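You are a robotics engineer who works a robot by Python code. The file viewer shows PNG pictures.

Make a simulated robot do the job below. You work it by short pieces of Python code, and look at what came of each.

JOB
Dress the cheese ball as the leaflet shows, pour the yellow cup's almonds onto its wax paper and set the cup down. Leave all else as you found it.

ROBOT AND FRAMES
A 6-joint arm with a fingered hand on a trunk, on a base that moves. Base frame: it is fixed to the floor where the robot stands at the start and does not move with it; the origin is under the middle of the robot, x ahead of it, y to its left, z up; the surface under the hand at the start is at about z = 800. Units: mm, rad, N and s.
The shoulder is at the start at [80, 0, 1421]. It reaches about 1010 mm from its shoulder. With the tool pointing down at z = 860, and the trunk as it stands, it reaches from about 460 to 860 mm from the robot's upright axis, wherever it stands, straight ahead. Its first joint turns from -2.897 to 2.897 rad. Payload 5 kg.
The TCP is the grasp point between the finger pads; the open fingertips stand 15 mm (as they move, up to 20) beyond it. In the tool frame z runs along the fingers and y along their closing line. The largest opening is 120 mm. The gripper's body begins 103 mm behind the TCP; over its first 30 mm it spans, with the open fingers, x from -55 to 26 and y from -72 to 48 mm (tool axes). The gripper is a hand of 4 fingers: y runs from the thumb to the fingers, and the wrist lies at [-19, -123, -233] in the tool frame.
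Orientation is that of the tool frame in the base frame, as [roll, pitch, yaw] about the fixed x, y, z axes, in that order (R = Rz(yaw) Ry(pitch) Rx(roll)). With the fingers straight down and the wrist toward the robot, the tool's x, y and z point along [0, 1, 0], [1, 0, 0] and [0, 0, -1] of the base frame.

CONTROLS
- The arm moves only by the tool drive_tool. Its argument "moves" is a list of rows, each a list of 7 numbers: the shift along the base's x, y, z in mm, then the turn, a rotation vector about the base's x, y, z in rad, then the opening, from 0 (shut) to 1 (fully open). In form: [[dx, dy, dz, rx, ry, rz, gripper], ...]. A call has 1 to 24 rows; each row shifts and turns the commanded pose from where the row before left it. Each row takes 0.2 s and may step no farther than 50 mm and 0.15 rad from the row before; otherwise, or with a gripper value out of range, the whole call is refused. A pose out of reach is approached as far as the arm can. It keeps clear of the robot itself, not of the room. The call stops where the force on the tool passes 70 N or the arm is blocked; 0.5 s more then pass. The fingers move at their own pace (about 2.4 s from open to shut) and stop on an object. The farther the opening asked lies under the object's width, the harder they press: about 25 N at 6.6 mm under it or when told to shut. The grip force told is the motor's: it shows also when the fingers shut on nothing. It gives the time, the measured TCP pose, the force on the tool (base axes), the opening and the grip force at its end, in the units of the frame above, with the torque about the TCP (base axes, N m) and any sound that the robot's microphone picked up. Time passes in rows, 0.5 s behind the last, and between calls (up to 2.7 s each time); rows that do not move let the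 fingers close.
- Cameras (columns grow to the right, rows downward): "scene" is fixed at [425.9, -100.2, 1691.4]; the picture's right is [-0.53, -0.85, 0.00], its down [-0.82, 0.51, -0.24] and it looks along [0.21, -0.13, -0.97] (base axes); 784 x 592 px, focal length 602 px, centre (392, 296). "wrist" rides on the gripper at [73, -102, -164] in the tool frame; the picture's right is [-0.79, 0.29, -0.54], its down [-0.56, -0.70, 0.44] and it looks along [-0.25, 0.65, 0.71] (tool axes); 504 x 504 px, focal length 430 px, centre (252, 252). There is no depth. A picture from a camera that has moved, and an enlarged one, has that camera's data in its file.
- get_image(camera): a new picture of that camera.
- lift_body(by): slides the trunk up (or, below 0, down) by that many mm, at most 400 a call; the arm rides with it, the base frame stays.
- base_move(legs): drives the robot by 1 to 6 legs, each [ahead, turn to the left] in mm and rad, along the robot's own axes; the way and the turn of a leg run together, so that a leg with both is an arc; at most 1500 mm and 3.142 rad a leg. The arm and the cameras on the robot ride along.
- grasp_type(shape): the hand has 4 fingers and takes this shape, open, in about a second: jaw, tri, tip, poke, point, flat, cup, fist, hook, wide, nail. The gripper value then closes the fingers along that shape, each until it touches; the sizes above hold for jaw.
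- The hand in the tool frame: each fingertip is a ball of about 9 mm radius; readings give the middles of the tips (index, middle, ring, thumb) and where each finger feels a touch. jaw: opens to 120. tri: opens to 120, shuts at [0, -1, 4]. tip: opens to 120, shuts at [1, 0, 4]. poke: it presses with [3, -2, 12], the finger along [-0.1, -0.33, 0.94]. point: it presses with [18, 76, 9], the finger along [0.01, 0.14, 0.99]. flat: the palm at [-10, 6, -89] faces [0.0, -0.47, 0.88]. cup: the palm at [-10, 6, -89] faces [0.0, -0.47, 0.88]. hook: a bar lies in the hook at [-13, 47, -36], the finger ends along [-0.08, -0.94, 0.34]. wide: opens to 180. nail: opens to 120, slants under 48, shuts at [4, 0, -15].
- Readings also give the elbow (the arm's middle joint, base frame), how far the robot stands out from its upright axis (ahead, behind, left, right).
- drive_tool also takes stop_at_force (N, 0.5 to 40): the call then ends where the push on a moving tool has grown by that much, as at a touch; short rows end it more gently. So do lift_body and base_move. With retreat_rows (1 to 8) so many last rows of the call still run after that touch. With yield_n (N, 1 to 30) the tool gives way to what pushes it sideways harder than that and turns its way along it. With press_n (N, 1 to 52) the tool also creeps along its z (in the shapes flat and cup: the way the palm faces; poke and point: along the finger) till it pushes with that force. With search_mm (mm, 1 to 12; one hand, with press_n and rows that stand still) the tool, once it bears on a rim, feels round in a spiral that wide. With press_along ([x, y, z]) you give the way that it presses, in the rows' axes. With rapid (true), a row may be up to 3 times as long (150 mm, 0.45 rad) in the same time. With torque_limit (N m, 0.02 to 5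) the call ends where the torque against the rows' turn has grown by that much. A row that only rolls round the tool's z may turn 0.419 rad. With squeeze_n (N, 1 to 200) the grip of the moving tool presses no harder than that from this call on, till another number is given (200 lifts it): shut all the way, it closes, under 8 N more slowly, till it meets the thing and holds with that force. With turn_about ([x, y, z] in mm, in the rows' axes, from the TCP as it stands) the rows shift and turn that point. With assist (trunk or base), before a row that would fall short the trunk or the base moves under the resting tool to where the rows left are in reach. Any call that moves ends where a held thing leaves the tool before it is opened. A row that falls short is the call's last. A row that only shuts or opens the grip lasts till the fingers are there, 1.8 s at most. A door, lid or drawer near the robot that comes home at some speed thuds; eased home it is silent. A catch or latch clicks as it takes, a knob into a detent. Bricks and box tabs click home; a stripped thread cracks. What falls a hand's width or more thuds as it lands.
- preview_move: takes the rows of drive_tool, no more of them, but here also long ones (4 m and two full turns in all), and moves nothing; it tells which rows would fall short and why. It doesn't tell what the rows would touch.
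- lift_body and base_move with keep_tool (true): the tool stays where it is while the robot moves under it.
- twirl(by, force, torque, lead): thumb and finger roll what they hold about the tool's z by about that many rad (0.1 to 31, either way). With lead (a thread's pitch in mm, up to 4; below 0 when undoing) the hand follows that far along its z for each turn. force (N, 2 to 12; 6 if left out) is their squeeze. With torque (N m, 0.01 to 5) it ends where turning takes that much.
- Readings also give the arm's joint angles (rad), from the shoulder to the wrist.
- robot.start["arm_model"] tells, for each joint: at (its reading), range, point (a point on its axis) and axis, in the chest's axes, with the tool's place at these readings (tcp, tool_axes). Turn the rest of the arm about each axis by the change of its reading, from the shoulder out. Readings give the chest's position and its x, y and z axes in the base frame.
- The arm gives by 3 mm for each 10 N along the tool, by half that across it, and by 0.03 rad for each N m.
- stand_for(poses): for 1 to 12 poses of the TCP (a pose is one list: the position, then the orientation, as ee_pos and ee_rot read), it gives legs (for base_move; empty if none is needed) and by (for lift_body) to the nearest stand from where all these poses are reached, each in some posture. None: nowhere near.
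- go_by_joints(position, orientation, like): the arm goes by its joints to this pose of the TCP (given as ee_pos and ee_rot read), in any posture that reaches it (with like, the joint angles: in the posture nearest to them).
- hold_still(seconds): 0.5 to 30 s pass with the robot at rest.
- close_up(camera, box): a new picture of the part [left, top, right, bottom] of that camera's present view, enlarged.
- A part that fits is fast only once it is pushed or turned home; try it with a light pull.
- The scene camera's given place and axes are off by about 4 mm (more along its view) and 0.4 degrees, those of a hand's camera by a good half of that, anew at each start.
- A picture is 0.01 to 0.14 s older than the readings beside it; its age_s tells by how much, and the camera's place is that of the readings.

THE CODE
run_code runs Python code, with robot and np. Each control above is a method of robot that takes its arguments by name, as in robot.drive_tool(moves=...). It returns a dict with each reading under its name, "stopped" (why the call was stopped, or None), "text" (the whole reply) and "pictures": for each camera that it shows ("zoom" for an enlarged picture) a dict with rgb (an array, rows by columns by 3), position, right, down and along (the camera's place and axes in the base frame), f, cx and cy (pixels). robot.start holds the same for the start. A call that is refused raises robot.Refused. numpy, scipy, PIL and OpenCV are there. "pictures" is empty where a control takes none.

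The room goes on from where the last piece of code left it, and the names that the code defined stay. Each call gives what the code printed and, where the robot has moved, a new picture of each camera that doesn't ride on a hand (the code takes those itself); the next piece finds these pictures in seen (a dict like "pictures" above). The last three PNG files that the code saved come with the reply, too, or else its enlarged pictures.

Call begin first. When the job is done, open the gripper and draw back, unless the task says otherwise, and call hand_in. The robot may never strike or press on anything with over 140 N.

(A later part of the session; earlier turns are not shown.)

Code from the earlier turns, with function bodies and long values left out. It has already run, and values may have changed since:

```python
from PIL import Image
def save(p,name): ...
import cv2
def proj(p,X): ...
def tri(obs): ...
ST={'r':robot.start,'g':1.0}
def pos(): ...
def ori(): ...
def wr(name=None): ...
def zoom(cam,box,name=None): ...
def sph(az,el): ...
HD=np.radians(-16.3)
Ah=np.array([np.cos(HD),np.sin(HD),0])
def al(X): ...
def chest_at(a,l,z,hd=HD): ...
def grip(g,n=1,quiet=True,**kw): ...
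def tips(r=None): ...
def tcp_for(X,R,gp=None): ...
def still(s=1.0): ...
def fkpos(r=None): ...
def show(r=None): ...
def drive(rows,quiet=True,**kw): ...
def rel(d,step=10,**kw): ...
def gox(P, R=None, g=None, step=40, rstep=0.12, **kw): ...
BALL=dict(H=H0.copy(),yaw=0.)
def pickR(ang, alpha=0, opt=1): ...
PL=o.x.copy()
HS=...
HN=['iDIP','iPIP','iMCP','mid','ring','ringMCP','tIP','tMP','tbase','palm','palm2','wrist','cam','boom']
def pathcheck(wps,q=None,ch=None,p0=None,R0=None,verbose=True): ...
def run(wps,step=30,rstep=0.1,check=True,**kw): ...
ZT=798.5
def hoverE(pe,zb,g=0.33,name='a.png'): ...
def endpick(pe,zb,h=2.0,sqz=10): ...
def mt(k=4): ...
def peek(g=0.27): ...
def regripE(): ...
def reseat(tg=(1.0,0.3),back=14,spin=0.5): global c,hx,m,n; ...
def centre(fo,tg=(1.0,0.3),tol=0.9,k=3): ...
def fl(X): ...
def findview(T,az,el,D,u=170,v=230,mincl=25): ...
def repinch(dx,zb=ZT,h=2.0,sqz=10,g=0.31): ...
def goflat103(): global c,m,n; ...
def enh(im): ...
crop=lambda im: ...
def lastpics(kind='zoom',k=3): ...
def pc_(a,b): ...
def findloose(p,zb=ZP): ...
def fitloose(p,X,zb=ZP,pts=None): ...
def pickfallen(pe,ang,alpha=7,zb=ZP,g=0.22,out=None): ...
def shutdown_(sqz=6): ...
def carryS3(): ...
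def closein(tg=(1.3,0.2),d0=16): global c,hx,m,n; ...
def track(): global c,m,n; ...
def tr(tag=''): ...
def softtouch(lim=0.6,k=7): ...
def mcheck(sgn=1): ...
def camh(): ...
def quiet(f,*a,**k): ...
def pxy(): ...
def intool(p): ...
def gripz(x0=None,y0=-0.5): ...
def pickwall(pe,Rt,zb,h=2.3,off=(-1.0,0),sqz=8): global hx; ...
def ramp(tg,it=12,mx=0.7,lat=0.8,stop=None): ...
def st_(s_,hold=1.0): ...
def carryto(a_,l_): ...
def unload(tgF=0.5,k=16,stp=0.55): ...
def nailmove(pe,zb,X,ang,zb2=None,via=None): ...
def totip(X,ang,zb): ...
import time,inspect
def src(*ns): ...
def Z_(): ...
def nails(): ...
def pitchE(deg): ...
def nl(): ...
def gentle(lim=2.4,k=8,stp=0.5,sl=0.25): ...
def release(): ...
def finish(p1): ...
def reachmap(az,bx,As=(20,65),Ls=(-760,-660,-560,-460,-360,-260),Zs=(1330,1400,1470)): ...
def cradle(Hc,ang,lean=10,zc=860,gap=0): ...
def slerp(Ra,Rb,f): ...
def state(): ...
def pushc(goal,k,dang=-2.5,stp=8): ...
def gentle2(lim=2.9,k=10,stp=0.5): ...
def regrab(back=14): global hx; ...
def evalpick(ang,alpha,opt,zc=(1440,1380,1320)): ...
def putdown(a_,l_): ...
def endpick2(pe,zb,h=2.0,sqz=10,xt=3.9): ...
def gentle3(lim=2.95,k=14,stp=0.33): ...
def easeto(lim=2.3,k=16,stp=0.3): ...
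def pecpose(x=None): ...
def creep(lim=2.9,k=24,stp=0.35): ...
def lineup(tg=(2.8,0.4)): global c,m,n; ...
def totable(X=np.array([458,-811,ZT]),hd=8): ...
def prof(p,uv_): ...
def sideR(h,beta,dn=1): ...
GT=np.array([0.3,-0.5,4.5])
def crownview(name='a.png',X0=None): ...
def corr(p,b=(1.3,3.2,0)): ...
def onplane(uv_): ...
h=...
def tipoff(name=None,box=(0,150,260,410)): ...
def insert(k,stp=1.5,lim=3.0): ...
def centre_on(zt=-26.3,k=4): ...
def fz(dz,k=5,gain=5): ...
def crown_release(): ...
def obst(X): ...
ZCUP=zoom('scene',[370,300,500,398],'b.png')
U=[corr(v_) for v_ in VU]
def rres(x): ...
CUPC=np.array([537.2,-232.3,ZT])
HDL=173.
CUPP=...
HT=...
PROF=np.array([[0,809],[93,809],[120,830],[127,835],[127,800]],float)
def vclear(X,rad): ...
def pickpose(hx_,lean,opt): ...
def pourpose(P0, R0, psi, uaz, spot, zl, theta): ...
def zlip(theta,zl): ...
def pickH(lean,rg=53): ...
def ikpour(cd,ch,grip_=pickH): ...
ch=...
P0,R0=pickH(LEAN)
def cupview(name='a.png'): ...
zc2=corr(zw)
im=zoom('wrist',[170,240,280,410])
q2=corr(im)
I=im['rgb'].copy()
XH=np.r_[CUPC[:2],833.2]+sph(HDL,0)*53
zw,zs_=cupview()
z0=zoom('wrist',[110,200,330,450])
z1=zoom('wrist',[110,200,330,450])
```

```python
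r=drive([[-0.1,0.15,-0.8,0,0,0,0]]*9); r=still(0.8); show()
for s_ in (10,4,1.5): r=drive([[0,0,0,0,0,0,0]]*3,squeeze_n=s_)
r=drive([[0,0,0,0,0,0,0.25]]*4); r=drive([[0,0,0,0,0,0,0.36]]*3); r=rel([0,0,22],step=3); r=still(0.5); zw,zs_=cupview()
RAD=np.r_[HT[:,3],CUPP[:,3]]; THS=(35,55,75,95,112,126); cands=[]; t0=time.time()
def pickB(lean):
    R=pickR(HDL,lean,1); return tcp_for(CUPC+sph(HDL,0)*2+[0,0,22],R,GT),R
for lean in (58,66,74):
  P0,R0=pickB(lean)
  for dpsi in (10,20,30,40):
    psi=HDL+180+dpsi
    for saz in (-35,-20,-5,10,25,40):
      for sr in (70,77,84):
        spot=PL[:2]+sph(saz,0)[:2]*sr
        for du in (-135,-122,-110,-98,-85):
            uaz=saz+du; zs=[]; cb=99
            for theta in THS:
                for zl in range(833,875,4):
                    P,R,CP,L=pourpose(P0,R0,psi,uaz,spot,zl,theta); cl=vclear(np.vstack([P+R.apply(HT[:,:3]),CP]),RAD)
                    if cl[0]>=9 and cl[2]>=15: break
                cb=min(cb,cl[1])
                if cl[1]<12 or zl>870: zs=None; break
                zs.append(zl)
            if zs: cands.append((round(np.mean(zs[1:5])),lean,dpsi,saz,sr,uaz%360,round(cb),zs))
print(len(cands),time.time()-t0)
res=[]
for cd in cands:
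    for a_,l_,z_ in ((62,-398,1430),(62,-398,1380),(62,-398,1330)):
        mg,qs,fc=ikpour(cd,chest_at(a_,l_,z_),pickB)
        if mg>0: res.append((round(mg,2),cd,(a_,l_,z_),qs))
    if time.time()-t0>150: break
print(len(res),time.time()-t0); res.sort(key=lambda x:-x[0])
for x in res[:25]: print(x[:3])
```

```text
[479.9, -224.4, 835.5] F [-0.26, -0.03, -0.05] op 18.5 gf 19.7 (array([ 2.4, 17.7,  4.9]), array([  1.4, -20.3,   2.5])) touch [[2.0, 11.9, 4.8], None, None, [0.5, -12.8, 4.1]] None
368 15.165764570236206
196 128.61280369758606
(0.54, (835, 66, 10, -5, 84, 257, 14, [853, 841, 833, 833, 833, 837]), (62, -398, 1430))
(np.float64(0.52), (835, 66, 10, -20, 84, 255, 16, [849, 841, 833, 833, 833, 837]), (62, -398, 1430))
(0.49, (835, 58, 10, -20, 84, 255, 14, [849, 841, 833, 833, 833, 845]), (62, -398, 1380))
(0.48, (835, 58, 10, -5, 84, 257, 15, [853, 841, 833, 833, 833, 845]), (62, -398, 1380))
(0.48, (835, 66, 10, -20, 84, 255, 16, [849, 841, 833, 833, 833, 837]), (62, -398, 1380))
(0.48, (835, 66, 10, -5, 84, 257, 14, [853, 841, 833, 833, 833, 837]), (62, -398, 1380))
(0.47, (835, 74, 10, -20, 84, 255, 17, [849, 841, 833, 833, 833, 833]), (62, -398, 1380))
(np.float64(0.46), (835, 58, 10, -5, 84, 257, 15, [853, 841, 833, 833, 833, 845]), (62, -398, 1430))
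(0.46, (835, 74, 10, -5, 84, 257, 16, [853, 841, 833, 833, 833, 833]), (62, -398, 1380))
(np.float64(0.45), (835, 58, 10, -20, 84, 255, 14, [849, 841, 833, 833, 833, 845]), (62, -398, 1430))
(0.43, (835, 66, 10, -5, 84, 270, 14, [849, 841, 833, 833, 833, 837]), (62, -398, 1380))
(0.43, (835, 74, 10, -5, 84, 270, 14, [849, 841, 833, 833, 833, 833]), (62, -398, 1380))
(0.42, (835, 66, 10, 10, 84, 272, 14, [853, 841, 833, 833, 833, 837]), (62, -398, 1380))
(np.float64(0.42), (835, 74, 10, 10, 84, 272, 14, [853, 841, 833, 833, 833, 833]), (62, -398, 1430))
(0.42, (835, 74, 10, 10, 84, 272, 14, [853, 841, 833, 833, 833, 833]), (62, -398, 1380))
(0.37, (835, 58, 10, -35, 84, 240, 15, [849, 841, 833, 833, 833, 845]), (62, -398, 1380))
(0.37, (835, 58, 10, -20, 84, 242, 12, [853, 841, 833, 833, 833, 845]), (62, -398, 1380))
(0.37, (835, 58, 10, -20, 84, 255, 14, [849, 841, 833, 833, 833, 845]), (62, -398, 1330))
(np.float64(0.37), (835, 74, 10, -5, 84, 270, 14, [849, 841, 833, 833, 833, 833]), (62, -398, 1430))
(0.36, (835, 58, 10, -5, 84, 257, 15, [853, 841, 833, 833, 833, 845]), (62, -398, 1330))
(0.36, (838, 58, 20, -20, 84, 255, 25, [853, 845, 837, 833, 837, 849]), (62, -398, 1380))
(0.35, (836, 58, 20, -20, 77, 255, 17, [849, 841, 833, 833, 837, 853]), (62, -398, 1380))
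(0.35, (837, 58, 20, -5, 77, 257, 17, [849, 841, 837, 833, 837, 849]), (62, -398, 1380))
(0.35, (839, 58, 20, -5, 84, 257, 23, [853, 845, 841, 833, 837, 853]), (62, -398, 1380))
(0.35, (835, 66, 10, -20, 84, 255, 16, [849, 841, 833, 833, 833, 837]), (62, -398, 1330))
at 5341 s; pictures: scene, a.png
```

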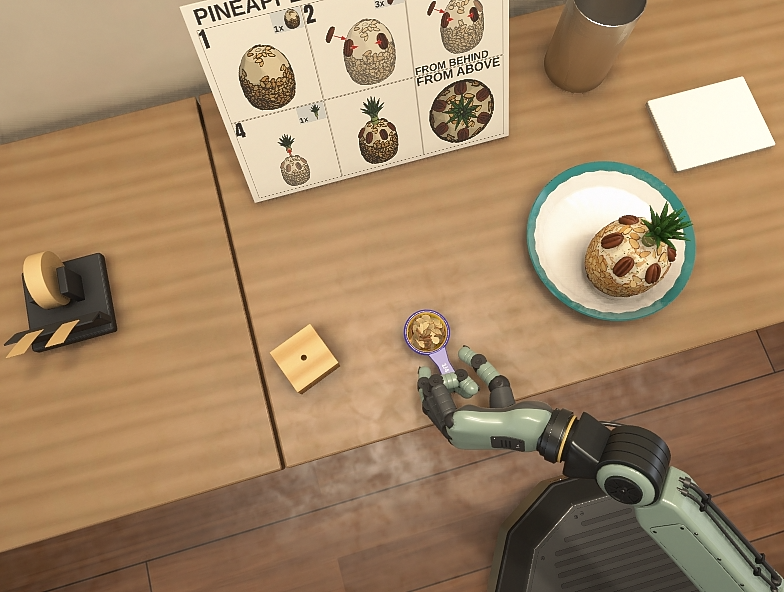

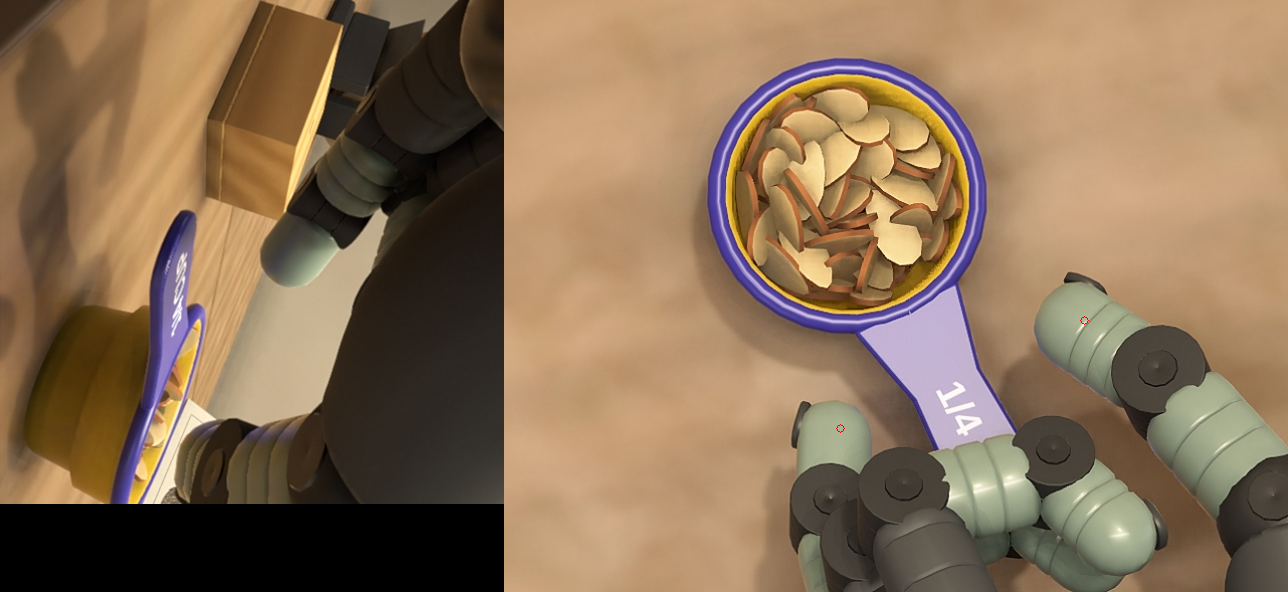

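```python
print(CUPC,HDL,ZT,GT,PL,BALL, HT.shape, CUPP.shape, RAD.shape)
print(ST['r']['text'])
p=robot.get_image(camera='scene')['pictures']['scene']; save(p,'s.png'); wr('w.png')
```

```text
[ 537.2 -232.3  798.5] 173.0 798.5 [ 0.3 -0.5  4.5] [ 511.    -541.     835.362  126.176] {'H': array([ 471.567, -528.66 ,  934.   ]), 'yaw': np.float64(3.5853368834776815)} (24, 4) (35, 4) (59,)
clock: 5341.2
ee_pos: [479.5, -223.6, 859.1]
ee_rot: [-3.139, 1.117, 3.028]
ft_force: [0.0, -0.1, -0.5]
mean force: [-0.24, -0.13, -0.25]
moment: [0.02, -0.01, 0.01]
opening: 43.3
grip_force: 0.0
shape: tip
fingertips: [[-0.2, 30.8, 5.0], [-12.4, -3.8, -55.7], [-33.4, -7.8, -66.4], [0.2, -31.1, 3.6]]
joint angles: [-0.504, -0.08, 0.0, 1.901, 0.552, -0.71, -1.861]
elbow: [-62.0, -390.8, 931.0]
trunk travel left (down, up): [-618.0, 222.0]
robot x, y, heading: [-146.6, -370.7, -0.298]
stands out: [583.0, 296.0, 377.0, 338.0]
chest position: [-148.4, -369.4, 1341.8]
chest axes: [[0.9559, -0.2938, 0.0], [0.2938, 0.9559, 0.0], [0.0, 0.0, 1.0]]
at 5341 s; pictures: s.png, w.png
```

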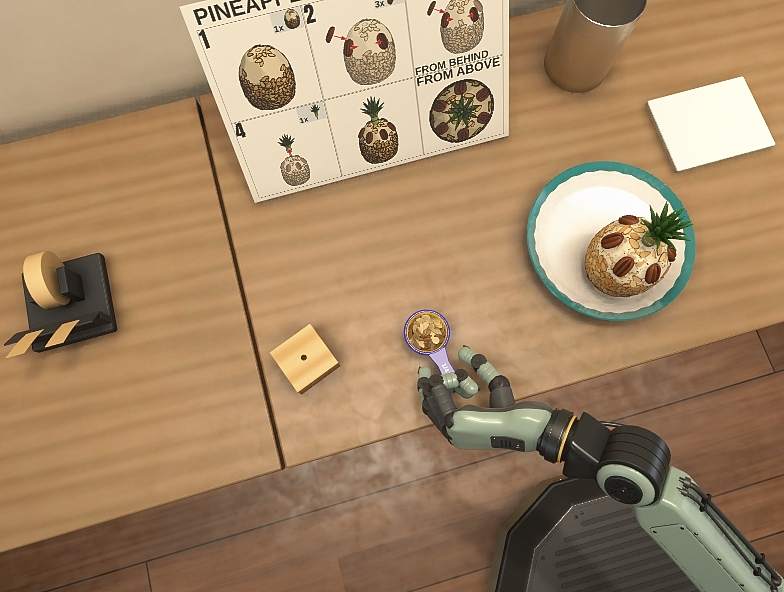

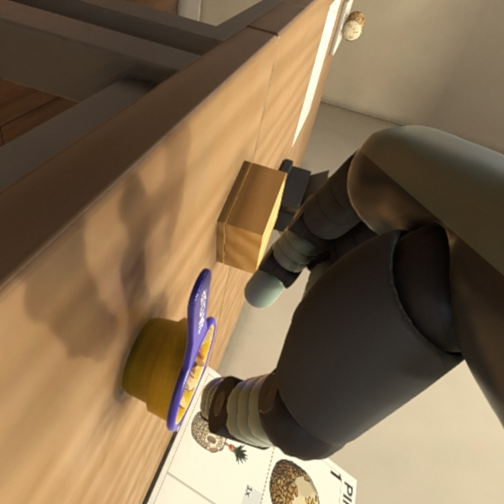

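```python
LEAN=58
P0,R0=pickB(LEAN)
print(P0,R0.as_matrix().round(2))
Pab=P0+[0,0,45]
print(pathcheck([(ST['C']+[0,0,12],ST['CR']),(Pab,R0),(P0,R0)]))
for nm,s in zip(HN,HS): print(nm,(P0+R0.apply(s[:3])).round(),s[3])
```

```text
[ 531.646 -231.114  823.139] [[-0.53  0.12  0.84]
 [ 0.06  0.99 -0.1 ]
 [-0.85  0.   -0.53]]
 wp [ 480. -224.  871.] ok True margin 0.64 minJ2 -0.08 jump 0.03 (34, 'iDIP', 'cup') [-0.5  -0.08  0.    1.93  0.53 -0.74 -1.83]
 wp [ 532. -231.  868.] ok True margin 0.67 minJ2 -0.02 jump 0.05 (25, 'iDIP', 'cup') [-0.45  0.08  0.    1.8   0.54 -0.87 -1.78]
 wp [ 532. -231.  823.] ok True margin 0.82 minJ2 0.07 jump 0.06 (-20, 'iDIP', 'cup') [-0.45  0.07  0.    1.69  0.61 -0.76 -1.88]
False
iDIP [ 515. -184.  834.] 12.0
iPIP [ 489. -171.  848.] 14.0
iMCP [ 456. -187.  873.] 22.0
mid [ 507. -203.  857.] 14.0
ring [ 517. -201.  878.] 13.0
ringMCP [ 483. -190.  898.] 20.0
tIP [ 502. -276.  836.] 13.0
tMP [ 475. -275.  855.] 18.0
tbase [ 444. -271.  880.] 28.0
palm [ 429. -229.  905.] 45.0
palm2 [ 390. -274.  928.] 45.0
wrist [ 331. -330.  963.] 62.0
cam [ 343. -311.  848.] 28.0
boom [ 341. -313.  894.] 15.0
at 5341 s; pictures: none, as the robot has not moved
```

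```python
rel([0,0,14],step=7)
grip(0.75,n=1,squeeze_n=10); still(1.0); show()
run([(Pab,R0)],step=15,rstep=0.05,check=False); still(0.7); show()
print(np.array(ST['r']['fingertips']))
z,zs=cupview('a.png'); wr('w.png')
```

```text
[480.1, -224.6, 873.3] F [0.02, -0.09, -0.02] op 88.3 gf 0.0 (array([ 0.2, 54.1,  4.4]), array([ -0.3, -54.4,   3.5])) touch None None
[531.8, -229.7, 868.5] F [-0.32, 0.38, -0.13] op 88.3 gf 0.0 (array([ 0.2, 54.1,  4.4]), array([ -0.3, -54.4,   3.5])) touch None None
[[  0.2  54.1   4.4]
 [-12.4  -3.8 -55.7]
 [-33.4  -7.8 -66.4]
 [ -0.3 -54.4   3.5]]
at 5346 s; pictures: scene, a.png, w.png
```

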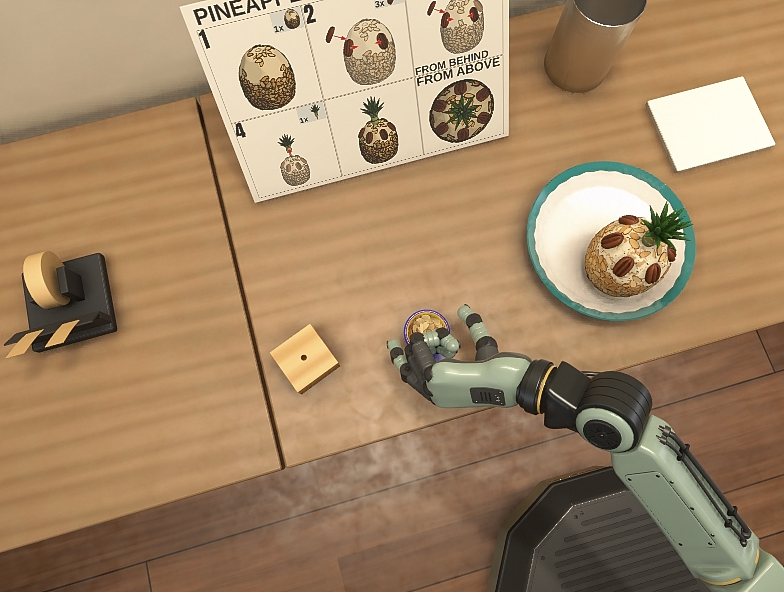

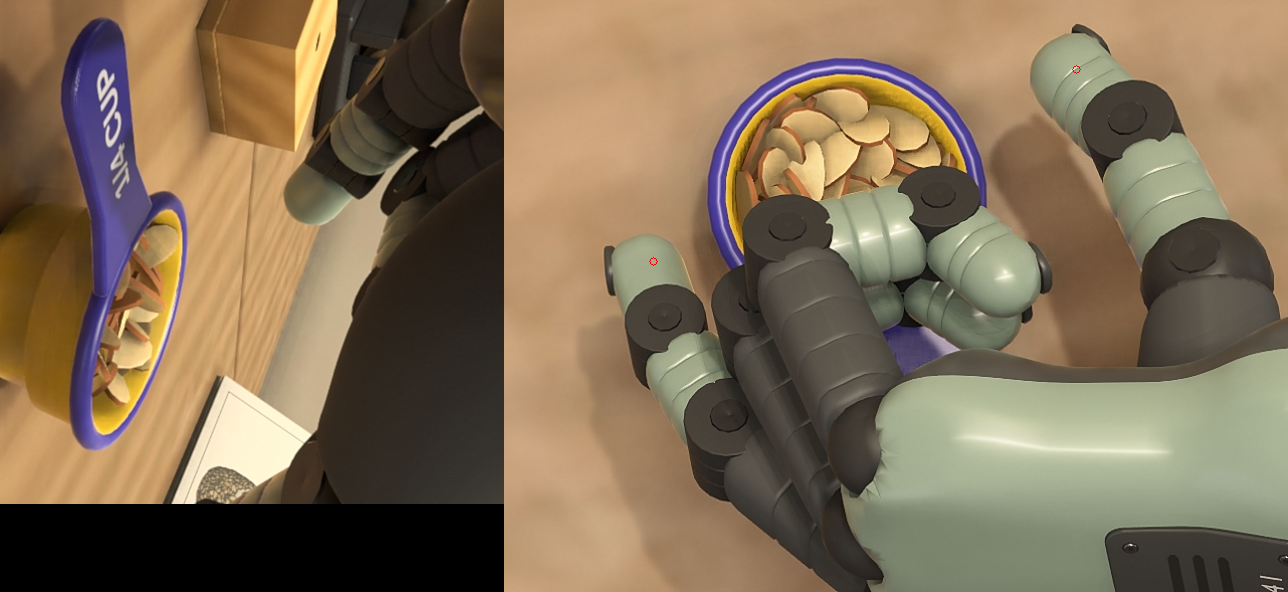

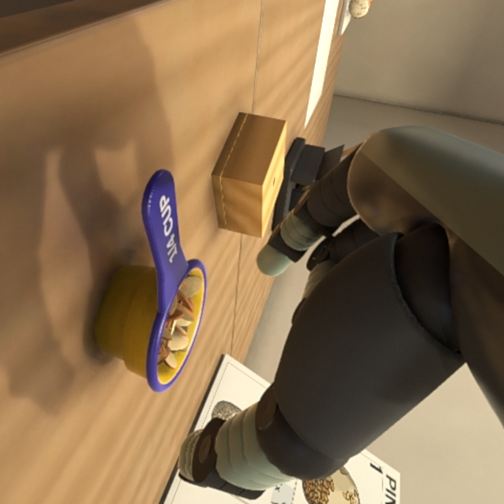

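```python
r=gox(P0+[0,0,12],R0,step=5,stop_at_force=2); still(0.5); show()
r=gox(P0,R0,step=2,stop_at_force=2); still(0.7); show()
z,zs=cupview('a.png'); w=wr('w.png')
ti,tt=tips(); print(pos()+ori().apply(ti),pos()+ori().apply(tt), fkpos())
```

```text
[533.1, -231.6, 833.5] F [0.35, -0.34, -0.12] op 88.3 gf 0.1 (array([ 0.2, 54.1,  4.4]), array([ -0.3, -54.4,   3.5])) touch None None
[532.0, -231.0, 822.4] F [-0.13, 0.17, 0.29] op 88.3 gf 0.0 (array([ 0.2, 54.1,  4.4]), array([ -0.3, -54.4,   3.5])) touch None None
[ 542.266 -177.764  819.808] [ 528.379 -285.371  820.862] [ 532.273 -231.295  823.386]
at 5351 s; pictures: scene, a.png, w.png
```

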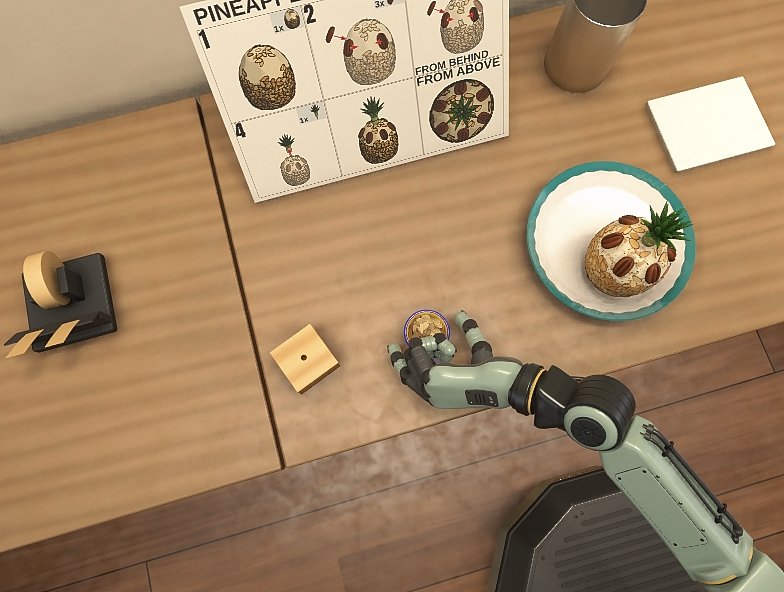

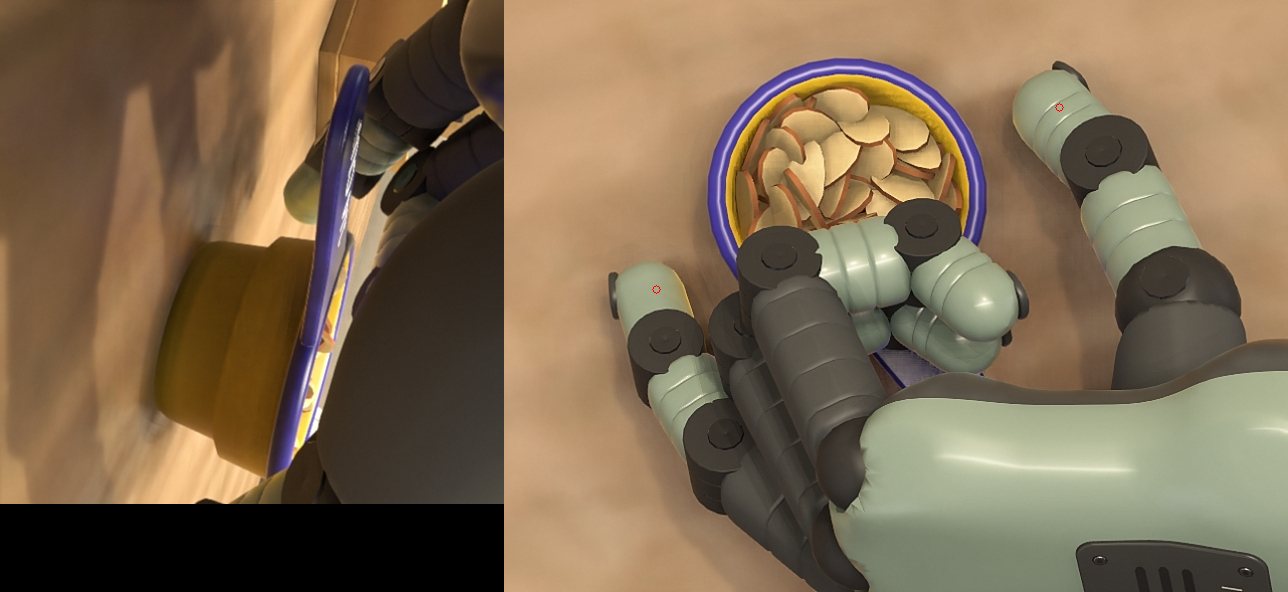

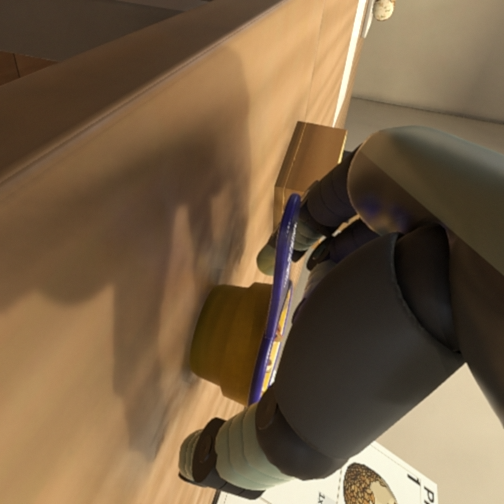

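```python
yv=R0.apply([0,1,0])
gox(ST['C']+yv*1.8+[0,0,0.5],R0,step=1.5); 
grip(0.58,n=2); still(0.5); show()
grip(0.0,n=1,squeeze_n=3); still(1.5); show()
z,zs=cupview('a.png')
```

```text
[532.2, -230.0, 822.5] F [0.06, -0.09, -0.02] op 69.3 gf 0.0 (array([ 0.5, 44.5,  5.5]), array([ -0.6, -44.5,   3.2])) touch None None
[532.3, -230.0, 822.4] F [0.1, -0.05, 0.03] op 49.3 gf 3.2 (array([ 0. , 33. ,  4.8]), array([  0.3, -35.9,   4.2])) touch [[-0.8, 25.9, 3.2], None, None, [-3.5, -27.8, 4.3]] None
at 5357 s; pictures: scene, a.png
```

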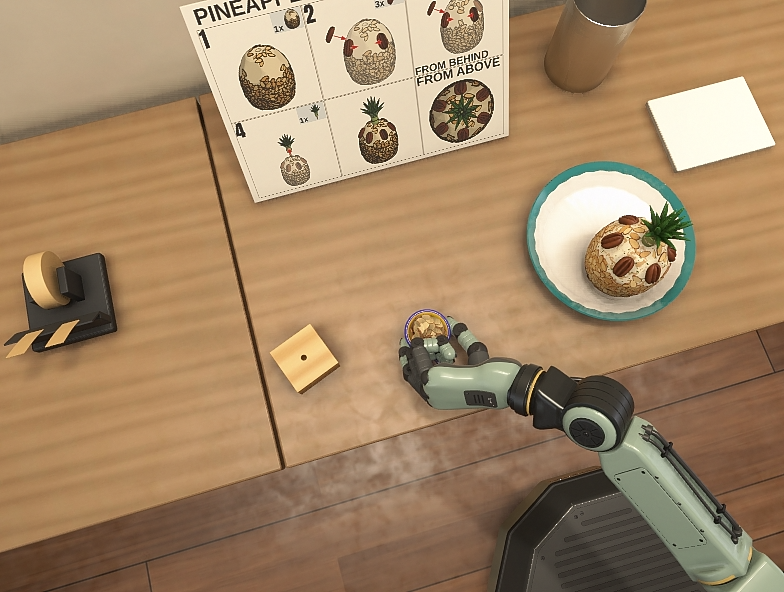

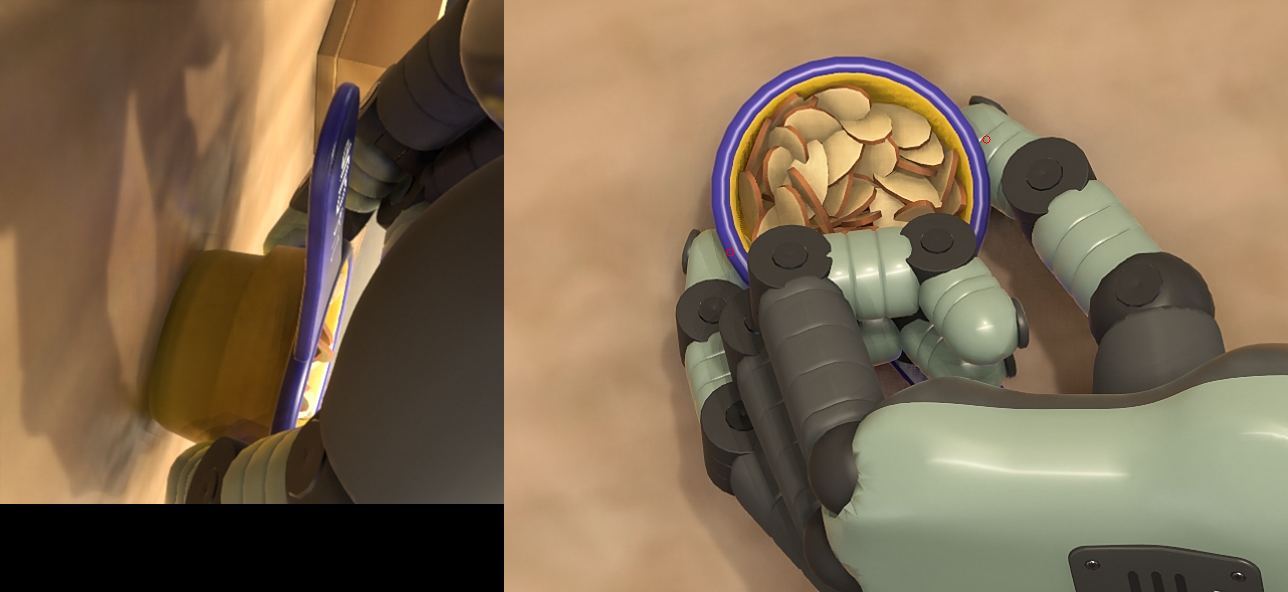

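```python
grip(0.0,n=2,squeeze_n=8); still(0.7); show()
grip(0.0,n=2,squeeze_n=14); still(1.0); show()
print(np.array(ST['r']['fingertips']))
PG,RG=pos().copy(),ori(); CG,CRG=ST['C'].copy(),ST['CR']
z0,zs0=cupview('a.png')
gox(ST['C']+[0,0,10],step=2); still(2.0); show()
z1,zs1=cupview('b.png')
```

```text
[532.3, -230.0, 822.4] F [0.22, 0.17, -0.02] op 48.4 gf 8.1 (array([ 1.4, 32.2,  5.1]), array([ -0.6, -36.5,   3.1])) touch [[-0.3, 25.4, 4.0], None, None, [-2.0, -28.1, 3.6]] None
[532.3, -230.0, 822.4] F [-0.12, -0.13, -0.12] op 46.1 gf 14.2 (array([ 0.4, 31.2,  4.5]), array([  0. , -34.4,   2.2])) touch [[-0.9, 25.6, 2.6], None, None, [-1.8, -27.2, 4.1]] None
[[  0.4  31.2   4.5]
 [-12.2  -2.9 -69. ]
 [-33.5  -4.7 -78. ]
 [  0.  -34.4   2.2]]
[532.0, -230.5, 832.7] F [0.09, 0.02, -0.51] op 46.1 gf 13.6 (array([ 0.4, 31.2,  4.5]), array([  0. , -34.4,   2.2])) touch [[-1.6, 25.6, 4.1], None, None, [-2.5, -27.5, 3.1]] None
at 5367 s; pictures: scene, a.png, b.png
```

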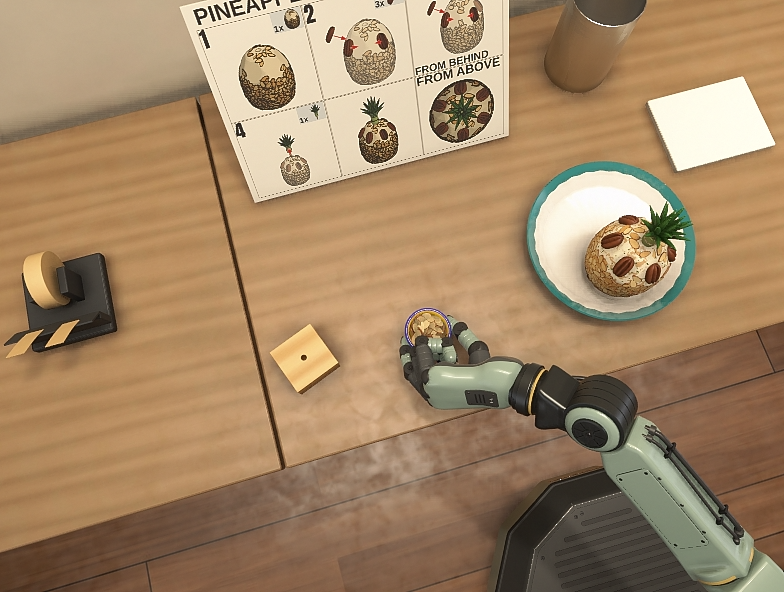

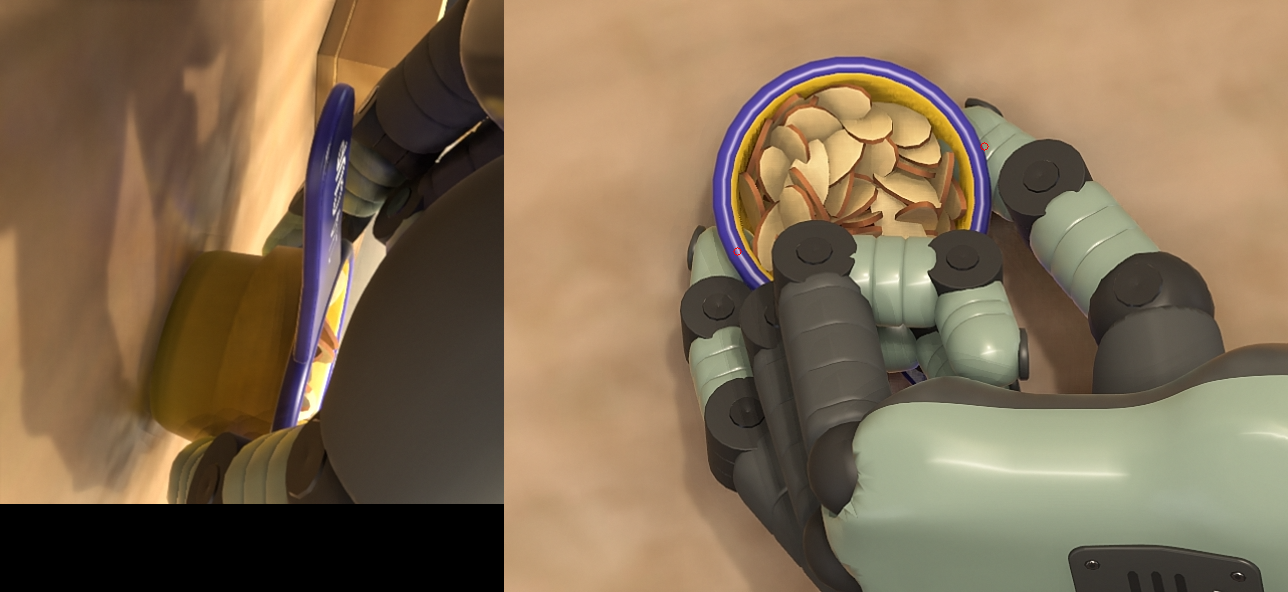

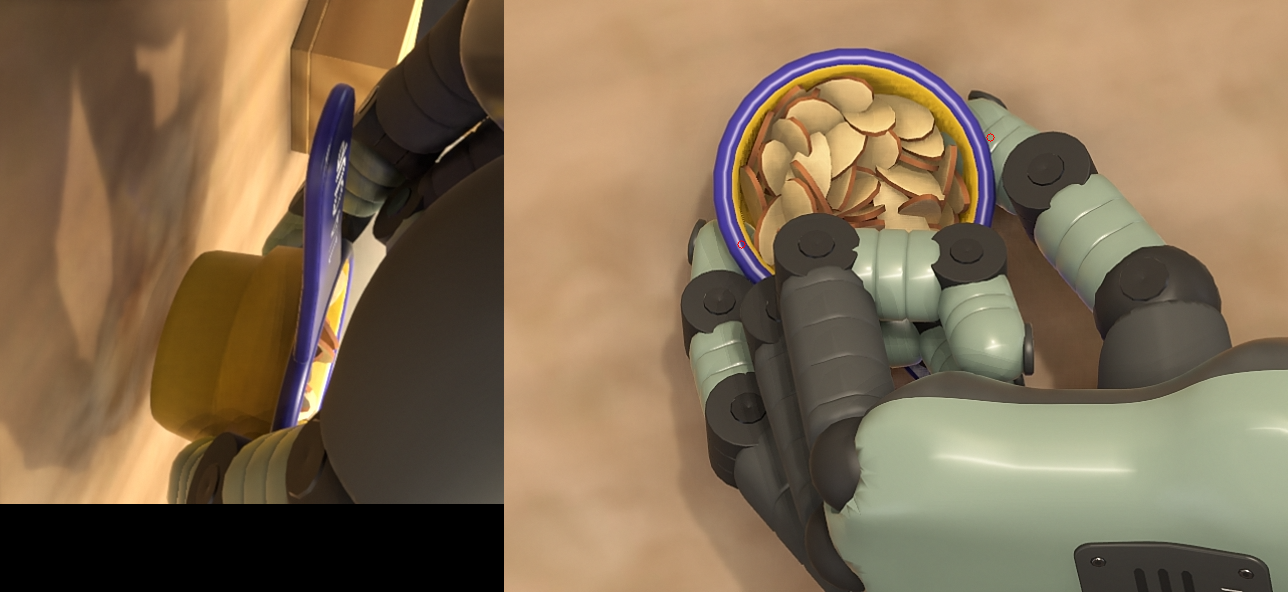

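```python
print(HT.round(0)); print(CUPP.round(0)); print(THS, PROF)
print(al(CUPC),al(PL),al(BALL['H']), Ah)
x,y,h=ST['r']['robot x, y, heading']; print(al([x,y,0]),np.degrees(h),np.degrees(HD))
P0,R0=PG.copy(),RG
ch=chest_at(62,-398,1380)
for cd in [(0,58,20,-20,77,255,17,[849,841,835,833,837,853]),(0,58,20,-5,77,257,17,[849,841,835,833,837,853]),(0,58,20,-20,84,255,17,[853,845,837,833,837,849])]:
    mg,qs,fc=ikpour(cd,ch,lambda l:(P0,R0)); print(cd,mg); 
    _,lean,dpsi,saz,sr,uaz,cb,zs=cd; psi=HDL+180+dpsi; spot=PL[:2]+sph(saz,0)[:2]*sr; print(spot)
    for th in (0,20,35,55,75,95,112,126,135):
        zl=np.interp(th,(0,)+THS,[zs[0]+25]+list(zs))+4
        P,R,CP,L=pourpose(P0,R0,psi,uaz,spot,zl,th)
        X=np.vstack([P+R.apply(HT[:,:3]),CP]); print(th,zl,P.round(),vclear(X,RAD).round(1),vclear(CP,CUPP[:,3]).round(1))
    print(np.array(qs))
```

```text
[[   3.   45.  -25.   12.]
 [   5.   55.  -55.   14.]
 [   0.   35.  -95.   22.]
 [ -14.   25.  -42.   14.]
 [ -37.   28.  -44.   13.]
 [ -35.   35.  -85.   20.]
 [   2.  -48.  -27.   13.]
 [   0.  -50.  -60.   18.]
 [  -5.  -50. -100.   28.]
 [ -15.  -10. -130.   45.]
 [ -17.  -60. -170.   45.]
 [ -19. -123. -233.   62.]
 [  73. -102. -164.   28.]
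 [  35. -105. -190.   15.]
 [   0.   36.    4.   10.]
 [   0.  -37.    4.   10.]
 [   2.   46.  -12.   11.]
 [   0.  -42.  -17.   11.]
 [ -11.   -4.  -55.   10.]
 [ -33.   -9.  -65.   10.]
 [ -14.    5.  -42.   11.]
 [ -37.    2.  -46.   11.]
 [ -40.   10. -110.   20.]
 [   5.   10. -110.   24.]]
[[ 30.   0.  34.   2.]
 [ 28.  12.  34.   2.]
 [ 22.  22.  34.   2.]
 [ 12.  28.  34.   2.]
 [  0.  30.  34.   2.]
 [-12.  28.  34.   2.]
 [-22.  22.  34.   2.]
 [-28.  12.  34.   2.]
 [-30.   0.  34.   2.]
 [-28. -12.  34.   2.]
 [-22. -22.  34.   2.]
 [-12. -28.  34.   2.]
 [ -0. -30.  34.   2.]
 [ 12. -28.  34.   2.]
 [ 22. -22.  34.   2.]
 [ 28. -12.  34.   2.]
 [ 21.   0.   2.   2.]
 [ 19.   8.   2.   2.]
 [ 15.  15.   2.   2.]
 [  8.  19.   2.   2.]
 [  0.  21.   2.   2.]
 [ -8.  19.   2.   2.]
 [-15.  15.   2.   2.]
 [-19.   8.   2.   2.]
 [-21.   0.   2.   2.]
 [-19.  -8.   2.   2.]
 [-15. -15.   2.   2.]
 [ -8. -19.   2.   2.]
 [ -0. -21.   2.   2.]
 [  8. -19.   2.   2.]
 [ 15. -15.   2.   2.]
 [ 19.  -8.   2.   2.]
 [-45.   5.  34.  10.]
 [-62.   8.  34.  10.]
 [-81.  10.  34.  10.]]
(35, 55, 75, 95, 112, 126) [[  0. 809.]
 [ 93. 809.]
 [120. 830.]
 [127. 835.]
 [127. 800.]]
Traceback (most recent call last):
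  File "code452", line 2, in <module>
    print(al(CUPC),al(PL),al(BALL['H']), Ah)
                   ~~^^^^
  File "code18", line 3, in al
    def al(X): X=np.array(X,float); return np.array([X@Ah,X@Lf,X[2]])
                                                     ~^~~
ValueError: matmul: Input operand 1 has a mismatch in its core dimension 0, with gufunc signature (n?,k),(k,m?)->(n?,m?) (size 3 is different from 4)
at 5367 s; pictures: none, as the robot has not moved
```

```python
print(al(CUPC),al(PL[:3]),al(BALL['H']), Ah)
x,y,h=ST['r']['robot x, y, heading']; print(al([x,y,0]),np.degrees(h),np.degrees(HD))
P0,R0=PG.copy(),RG
ch=chest_at(62,-398,1380)
for cd in [(0,58,20,-20,77,255,17,[849,841,835,833,837,853]),(0,58,20,-5,77,257,17,[849,841,835,833,837,853]),(0,58,20,-20,84,255,17,[853,845,837,833,837,849])]:
    mg,qs,fc=ikpour(cd,ch,lambda l:(P0,R0)); print(cd,mg); 
    _,lean,dpsi,saz,sr,uaz,cb,zs=cd; psi=HDL+180+dpsi; spot=PL[:2]+sph(saz,0)[:2]*sr; print(spot)
    for th in (0,20,35,55,75,95,112,126,135):
        zl=np.interp(th,(0,)+THS,[zs[0]+25]+list(zs))+4
        P,R,CP,L=pourpose(P0,R0,psi,uaz,spot,zl,th)
        X=np.vstack([P+R.apply(HT[:,:3]),CP]); print(th,zl,P.round(),vclear(X,RAD).round(1),vclear(CP,CUPP[:,3]).round(1))
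    print(np.array(qs))
```

```text
[580.806 -72.189 798.5  ] [ 642.301 -375.834  835.362] [ 600.99  -375.057  934.   ] [ 0.96  -0.281  0.   ]
[ -36.664 -396.946    0.   ] -17.074142294898532 -16.3
(0, 58, 20, -20, 77, 255, 17, [849, 841, 835, 833, 837, 853]) 0.35783494802097193
[ 583.356 -567.336]
0 878.0 [ 595. -535.  868.] [22.4 26.  45. ] [22.4 30.5 45. ]
20 863.7142857142857 [ 596. -534.  866.] [17.3 26.5 35.9] [19.4 30.2 35.9]
35 853.0 [ 595. -535.  864.] [13.1 25.6 31.2] [17.5 29.8 31.2]
55 845.0 [ 594. -541.  867.] [12.9 23.  33.5] [20.3 29.1 33.5]
75 839.0 [ 591. -550.  869.] [13.6 19.5 37.8] [24.7 28.9 37.8]
95 837.0 [ 588. -561.  872.] [16.2 18.9 36. ] [23.3 29.5 36. ]
112 841.0 [ 586. -572.  877.] [14.4 20.1 40.1] [26.3 30.6 40.1]
126 857.0 [ 583. -580.  891.] [16.2 24.  52. ] [38.5 31.8 56.2]
135 857.0 [ 582. -585.  888.] [ 6.9 25.5 42.4] [37.4 32.6 56.3]
[[-0.05  0.43  0.    1.56 -0.06 -1.65  0.2 ]
 [-0.19  0.44  0.    1.52 -0.35 -1.65  0.22]
 [-0.31  0.46  0.    1.41 -0.63 -1.64  0.26]
 [-0.41  0.5   0.    1.24 -0.89 -1.63  0.32]
 [-0.47  0.56  0.    0.99 -1.13 -1.63  0.42]
 [-0.05  0.43  0.    1.56 -0.06 -1.65  0.2 ]
 [ 0.08  0.42  0.    1.53  0.23 -1.63  0.17]
 [ 0.21  0.44  0.    1.43  0.52 -1.6   0.13]
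 [ 0.32  0.47  0.    1.25  0.78 -1.58  0.05]
 [ 0.39  0.52  0.    1.05  1.   -1.57 -0.04]
 [ 0.42  0.58  0.    0.85  1.15 -1.58 -0.12]]
(0, 58, 20, -5, 77, 257, 17, [849, 841, 835, 833, 837, 853]) 0.35726054047821565
[ 587.707 -547.711]
0 878.0 [ 599. -515.  868.] [18.5 32.7 45. ] [18.5 34.2 45. ]
20 863.7142857142857 [ 599. -514.  866.] [15.8 33.5 35.9] [15.8 33.8 35.9]
35 853.0 [ 599. -515.  864.] [11.4 32.2 31.2] [13.9 32.8 31.2]
55 845.0 [ 597. -521.  867.] [11.2 28.5 33.5] [16.5 31.2 33.5]
75 839.0 [ 595. -530.  869.] [12.3 21.8 37.8] [21.5 29.6 37.8]
95 837.0 [ 593. -542.  872.] [15.4 18.4 36. ] [23.4 28.6 36. ]
112 841.0 [ 590. -552.  877.] [15.  18.5 40.1] [26.5 28.4 40.1]
126 857.0 [ 588. -560.  891.] [16.3 20.6 52. ] [38.9 28.6 56.2]
135 857.0 [ 587. -565.  888.] [ 6.9 20.9 42.4] [38.3 28.9 56.3]
[[-0.09  0.42  0.    1.56 -0.06 -1.65  0.2 ]
 [-0.23  0.44  0.    1.52 -0.35 -1.65  0.22]
 [-0.35  0.46  0.    1.41 -0.63 -1.64  0.26]
 [-0.44  0.5   0.    1.24 -0.89 -1.63  0.32]
 [-0.51  0.56  0.    0.99 -1.13 -1.63  0.41]
 [-0.09  0.42  0.    1.56 -0.06 -1.65  0.2 ]
 [ 0.05  0.42  0.    1.53  0.23 -1.63  0.17]
 [ 0.18  0.44  0.    1.43  0.52 -1.6   0.13]
 [ 0.28  0.47  0.    1.25  0.78 -1.58  0.05]
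 [ 0.35  0.52  0.    1.05  1.   -1.57 -0.03]
 [ 0.39  0.58  0.    0.85  1.15 -1.58 -0.12]]
(0, 58, 20, -20, 84, 255, 17, [853, 845, 837, 833, 837, 849]) 0.35906594676562475
[ 589.934 -569.73 ]
0 882.0 [ 602. -538.  872.] [21.6 32.2 49. ] [21.6 37.2 49. ]
20 867.7142857142857 [ 602. -536.  870.] [18.5 32.8 39.9] [18.5 37.  39.9]
35 857.0 [ 602. -538.  868.] [13.7 31.9 35.2] [16.6 36.6 35.2]
55 849.0 [ 600. -544.  871.] [13.3 29.5 37.5] [19.5 36.1 37.5]
75 841.0 [ 598. -553.  871.] [12.1 26.6 39.8] [22.  35.9 39.8]
95 837.0 [ 595. -564.  872.] [13.1 25.9 36. ] [19.  36.5 36. ]
112 841.0 [ 592. -574.  877.] [15.6 27.1 40.1] [22.  37.6 40.1]
126 853.0 [ 590. -582.  887.] [13.9 30.2 48. ] [31.1 38.7 52.2]
135 853.0 [ 589. -587.  884.] [ 5.6 31.7 38.4] [30.1 39.5 52.3]
[[-0.05  0.44  0.    1.54 -0.06 -1.65  0.2 ]
 [-0.19  0.46  0.    1.5  -0.35 -1.65  0.22]
 [-0.31  0.48  0.    1.39 -0.63 -1.64  0.26]
 [-0.4   0.52  0.    1.22 -0.89 -1.62  0.32]
 [-0.47  0.58  0.    0.96 -1.13 -1.62  0.41]
 [-0.05  0.44  0.    1.54 -0.06 -1.65  0.2 ]
 [ 0.08  0.44  0.    1.51  0.23 -1.62  0.17]
 [ 0.21  0.46  0.    1.4   0.51 -1.59  0.12]
 [ 0.31  0.49  0.    1.22  0.78 -1.56  0.04]
 [ 0.38  0.55  0.    1.    1.   -1.56 -0.05]
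 [ 0.42  0.61  0.    0.78  1.15 -1.56 -0.15]]
at 5367 s; pictures: none, as the robot has not moved
```

```python
res=[]
for dpsi in (10,20,30):
  psi=HDL+180+dpsi
  for saz in (-20,-10,0,10,20,30):
    for sr in (66,70,74,78):
      spot=PL[:2]+sph(saz,0)[:2]*sr
      for uaz in (245,252,259,266,273):
        zs=[];cb=99
        for th in (35,55,75,95,112,128):
            for zl in np.arange(835,880,2.):
                P,R,CP,L=pourpose(P0,R0,psi,uaz,spot,zl,th); X=np.vstack([P+R.apply(HT[:,:3]),CP]); c=vclear(X,RAD)
                if c[0]>=10: break
            zs.append(zl); cb=min(cb,c[1])
        land=spot+sph(uaz,0)[:2]*20; land2=spot+sph(uaz,0)[:2]*50
        if cb>=17: res.append((np.linalg.norm(land-PL[:2])*0.6+0.4*np.linalg.norm(land2-PL[:2])+0.7*(np.mean(zs[1:5])-835),dpsi,saz,sr,uaz,round(cb),zs,np.linalg.norm(land-PL[:2]).round(),np.linalg.norm(land2-PL[:2]).round()))
res.sort(key=lambda t:t[0])
for t in res[:14]:
    mg=ikpour((0,58,t[1],t[2],t[3],t[4],0,[z-4 for z in t[6]]),ch,lambda l:(P0,R0))[0]
    print(round(t[0],1),t[1:6],[int(z) for z in t[6]],t[7:],round(mg,2))
```

```text
74.8 (30, 10, 78, 252, 17) [855, 849, 843, 837, 835, 853] (np.float64(71.0), np.float64(70.0)) 0.16
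75.6 (30, 0, 74, 252, 17) [851, 845, 839, 835, 839, 855] (np.float64(70.0), np.float64(75.0)) 0.23
76.8 (30, 0, 78, 245, 19) [855, 849, 843, 837, 837, 853] (np.float64(72.0), np.float64(73.0)) -1
77.2 (30, -10, 74, 245, 18) [851, 845, 839, 835, 839, 855] (np.float64(71.0), np.float64(78.0)) -1
79.3 (30, 10, 78, 259, 20) [855, 849, 843, 837, 839, 855] (np.float64(73.0), np.float64(76.0)) 0.24
80.0 (30, 0, 74, 259, 18) [851, 845, 839, 837, 841, 857] (np.float64(73.0), np.float64(81.0)) 0.24
81.3 (30, 0, 78, 252, 22) [855, 849, 843, 837, 841, 857] (np.float64(74.0), np.float64(79.0)) 0.2
81.8 (30, 20, 78, 273, 18) [855, 849, 843, 837, 841, 857] (np.float64(75.0), np.float64(79.0)) -1
81.9 (30, -10, 74, 252, 19) [851, 845, 839, 837, 843, 857] (np.float64(74.0), np.float64(83.0)) 0.24
82.5 (20, 0, 78, 259, 18) [853, 845, 839, 835, 837, 853] (np.float64(77.0), np.float64(84.0)) 0.36
82.9 (30, -10, 78, 245, 23) [855, 849, 843, 837, 841, 857] (np.float64(75.0), np.float64(81.0)) -1
83.4 (30, 10, 78, 266, 20) [855, 849, 843, 837, 841, 857] (np.float64(76.0), np.float64(82.0)) -1
83.4 (30, -20, 74, 245, 19) [851, 845, 839, 837, 843, 859] (np.float64(75.0), np.float64(86.0)) -1
83.8 (20, -10, 78, 252, 19) [853, 845, 837, 835, 837, 853] (np.float64(78.0), np.float64(87.0)) 0.34
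at 5367 s; pictures: none, as the robot has not moved
```

```python
DPSI,SAZ,SR,UAZ=26,2,78,255
psi=HDL+180+DPSI; spot=PL[:2]+sph(SAZ,0)[:2]*SR
def allclear(P,R):
    Q=R*R0.inv(); CP=P+Q.apply(CUPC+CUPP[:,:3]-P0); return vclear(np.vstack([P+R.apply(HT[:,:3]),CP]),RAD)
ZS=[]
TH2=(0,15,35,55,75,95,112,128,138)
for th in TH2:
    for zl in np.arange(835,900,1.):
        P,R,CP,L=pourpose(P0,R0,psi,UAZ,spot,zl,th); c=allclear(P,R)
        if c[0]>=11: break
    ZS.append(zl); print(th,zl,P.round(),c.round(1))
print(ikpour((0,58,DPSI,SAZ,SR,UAZ,0,[z-4 for z in ZS[2:8]]),ch,lambda l:(P0,R0)))
gox(ST['C']+[0,0,70],step=7); still(0.5); show()
z1,zs1=cupview('b.png')
```

```text
0 873.0 [ 601. -507.  863.] [11.6 37.2 40. ]
15 865.0 [ 602. -505.  864.] [11.7 37.  35.4]
35 855.0 [ 601. -507.  866.] [11.3 36.1 33.1]
55 848.0 [ 600. -512.  870.] [11.1 34.4 36.3]
75 842.0 [ 597. -521.  872.] [11.7 29.7 40.4]
95 836.0 [ 594. -532.  871.] [11.5 22.8 34.6]
112 839.0 [ 592. -542.  874.] [11.5 19.9 37.8]
128 855.0 [ 589. -552.  888.] [11.2 20.3 44.9]
138 865.0 [ 588. -557.  895.] [11.1 21.8 42.2]
(0.2761757925363706, [array([-0.11,  0.49,  0.  ,  1.48, -0.09, -1.73,  0.3 ]), array([-0.24,  0.51,  0.  ,  1.42, -0.37, -1.73,  0.32]), array([-0.35,  0.54,  0.  ,  1.28, -0.64, -1.72,  0.37]), array([-0.44,  0.6 ,  0.  ,  1.08, -0.89, -1.71,  0.44]), array([-0.51,  0.69,  0.  ,  0.75, -1.1 , -1.71,  0.57]), array([-0.11,  0.49,  0.  ,  1.48, -0.09, -1.73,  0.3 ]), array([ 0.03,  0.47,  0.  ,  1.47,  0.2 , -1.7 ,  0.27]), array([ 0.15,  0.48,  0.  ,  1.37,  0.48, -1.65,  0.21]), array([ 0.26,  0.51,  0.  ,  1.2 ,  0.75, -1.61,  0.13]), array([ 0.33,  0.55,  0.  ,  1.  ,  0.96, -1.6 ,  0.03]), array([ 0.37,  0.62,  0.  ,  0.79,  1.12, -1.61, -0.07])], 99)
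[532.7, -229.7, 902.2] F [0.05, 0.0, -0.53] op 46.1 gf 13.7 (array([ 0.4, 31.2,  4.5]), array([  0. , -34.4,   2.2])) touch [[-1.4, 24.3, 2.3], None, None, [-2.6, -27.9, 4.0]] None
at 5375 s; pictures: scene, b.png
```

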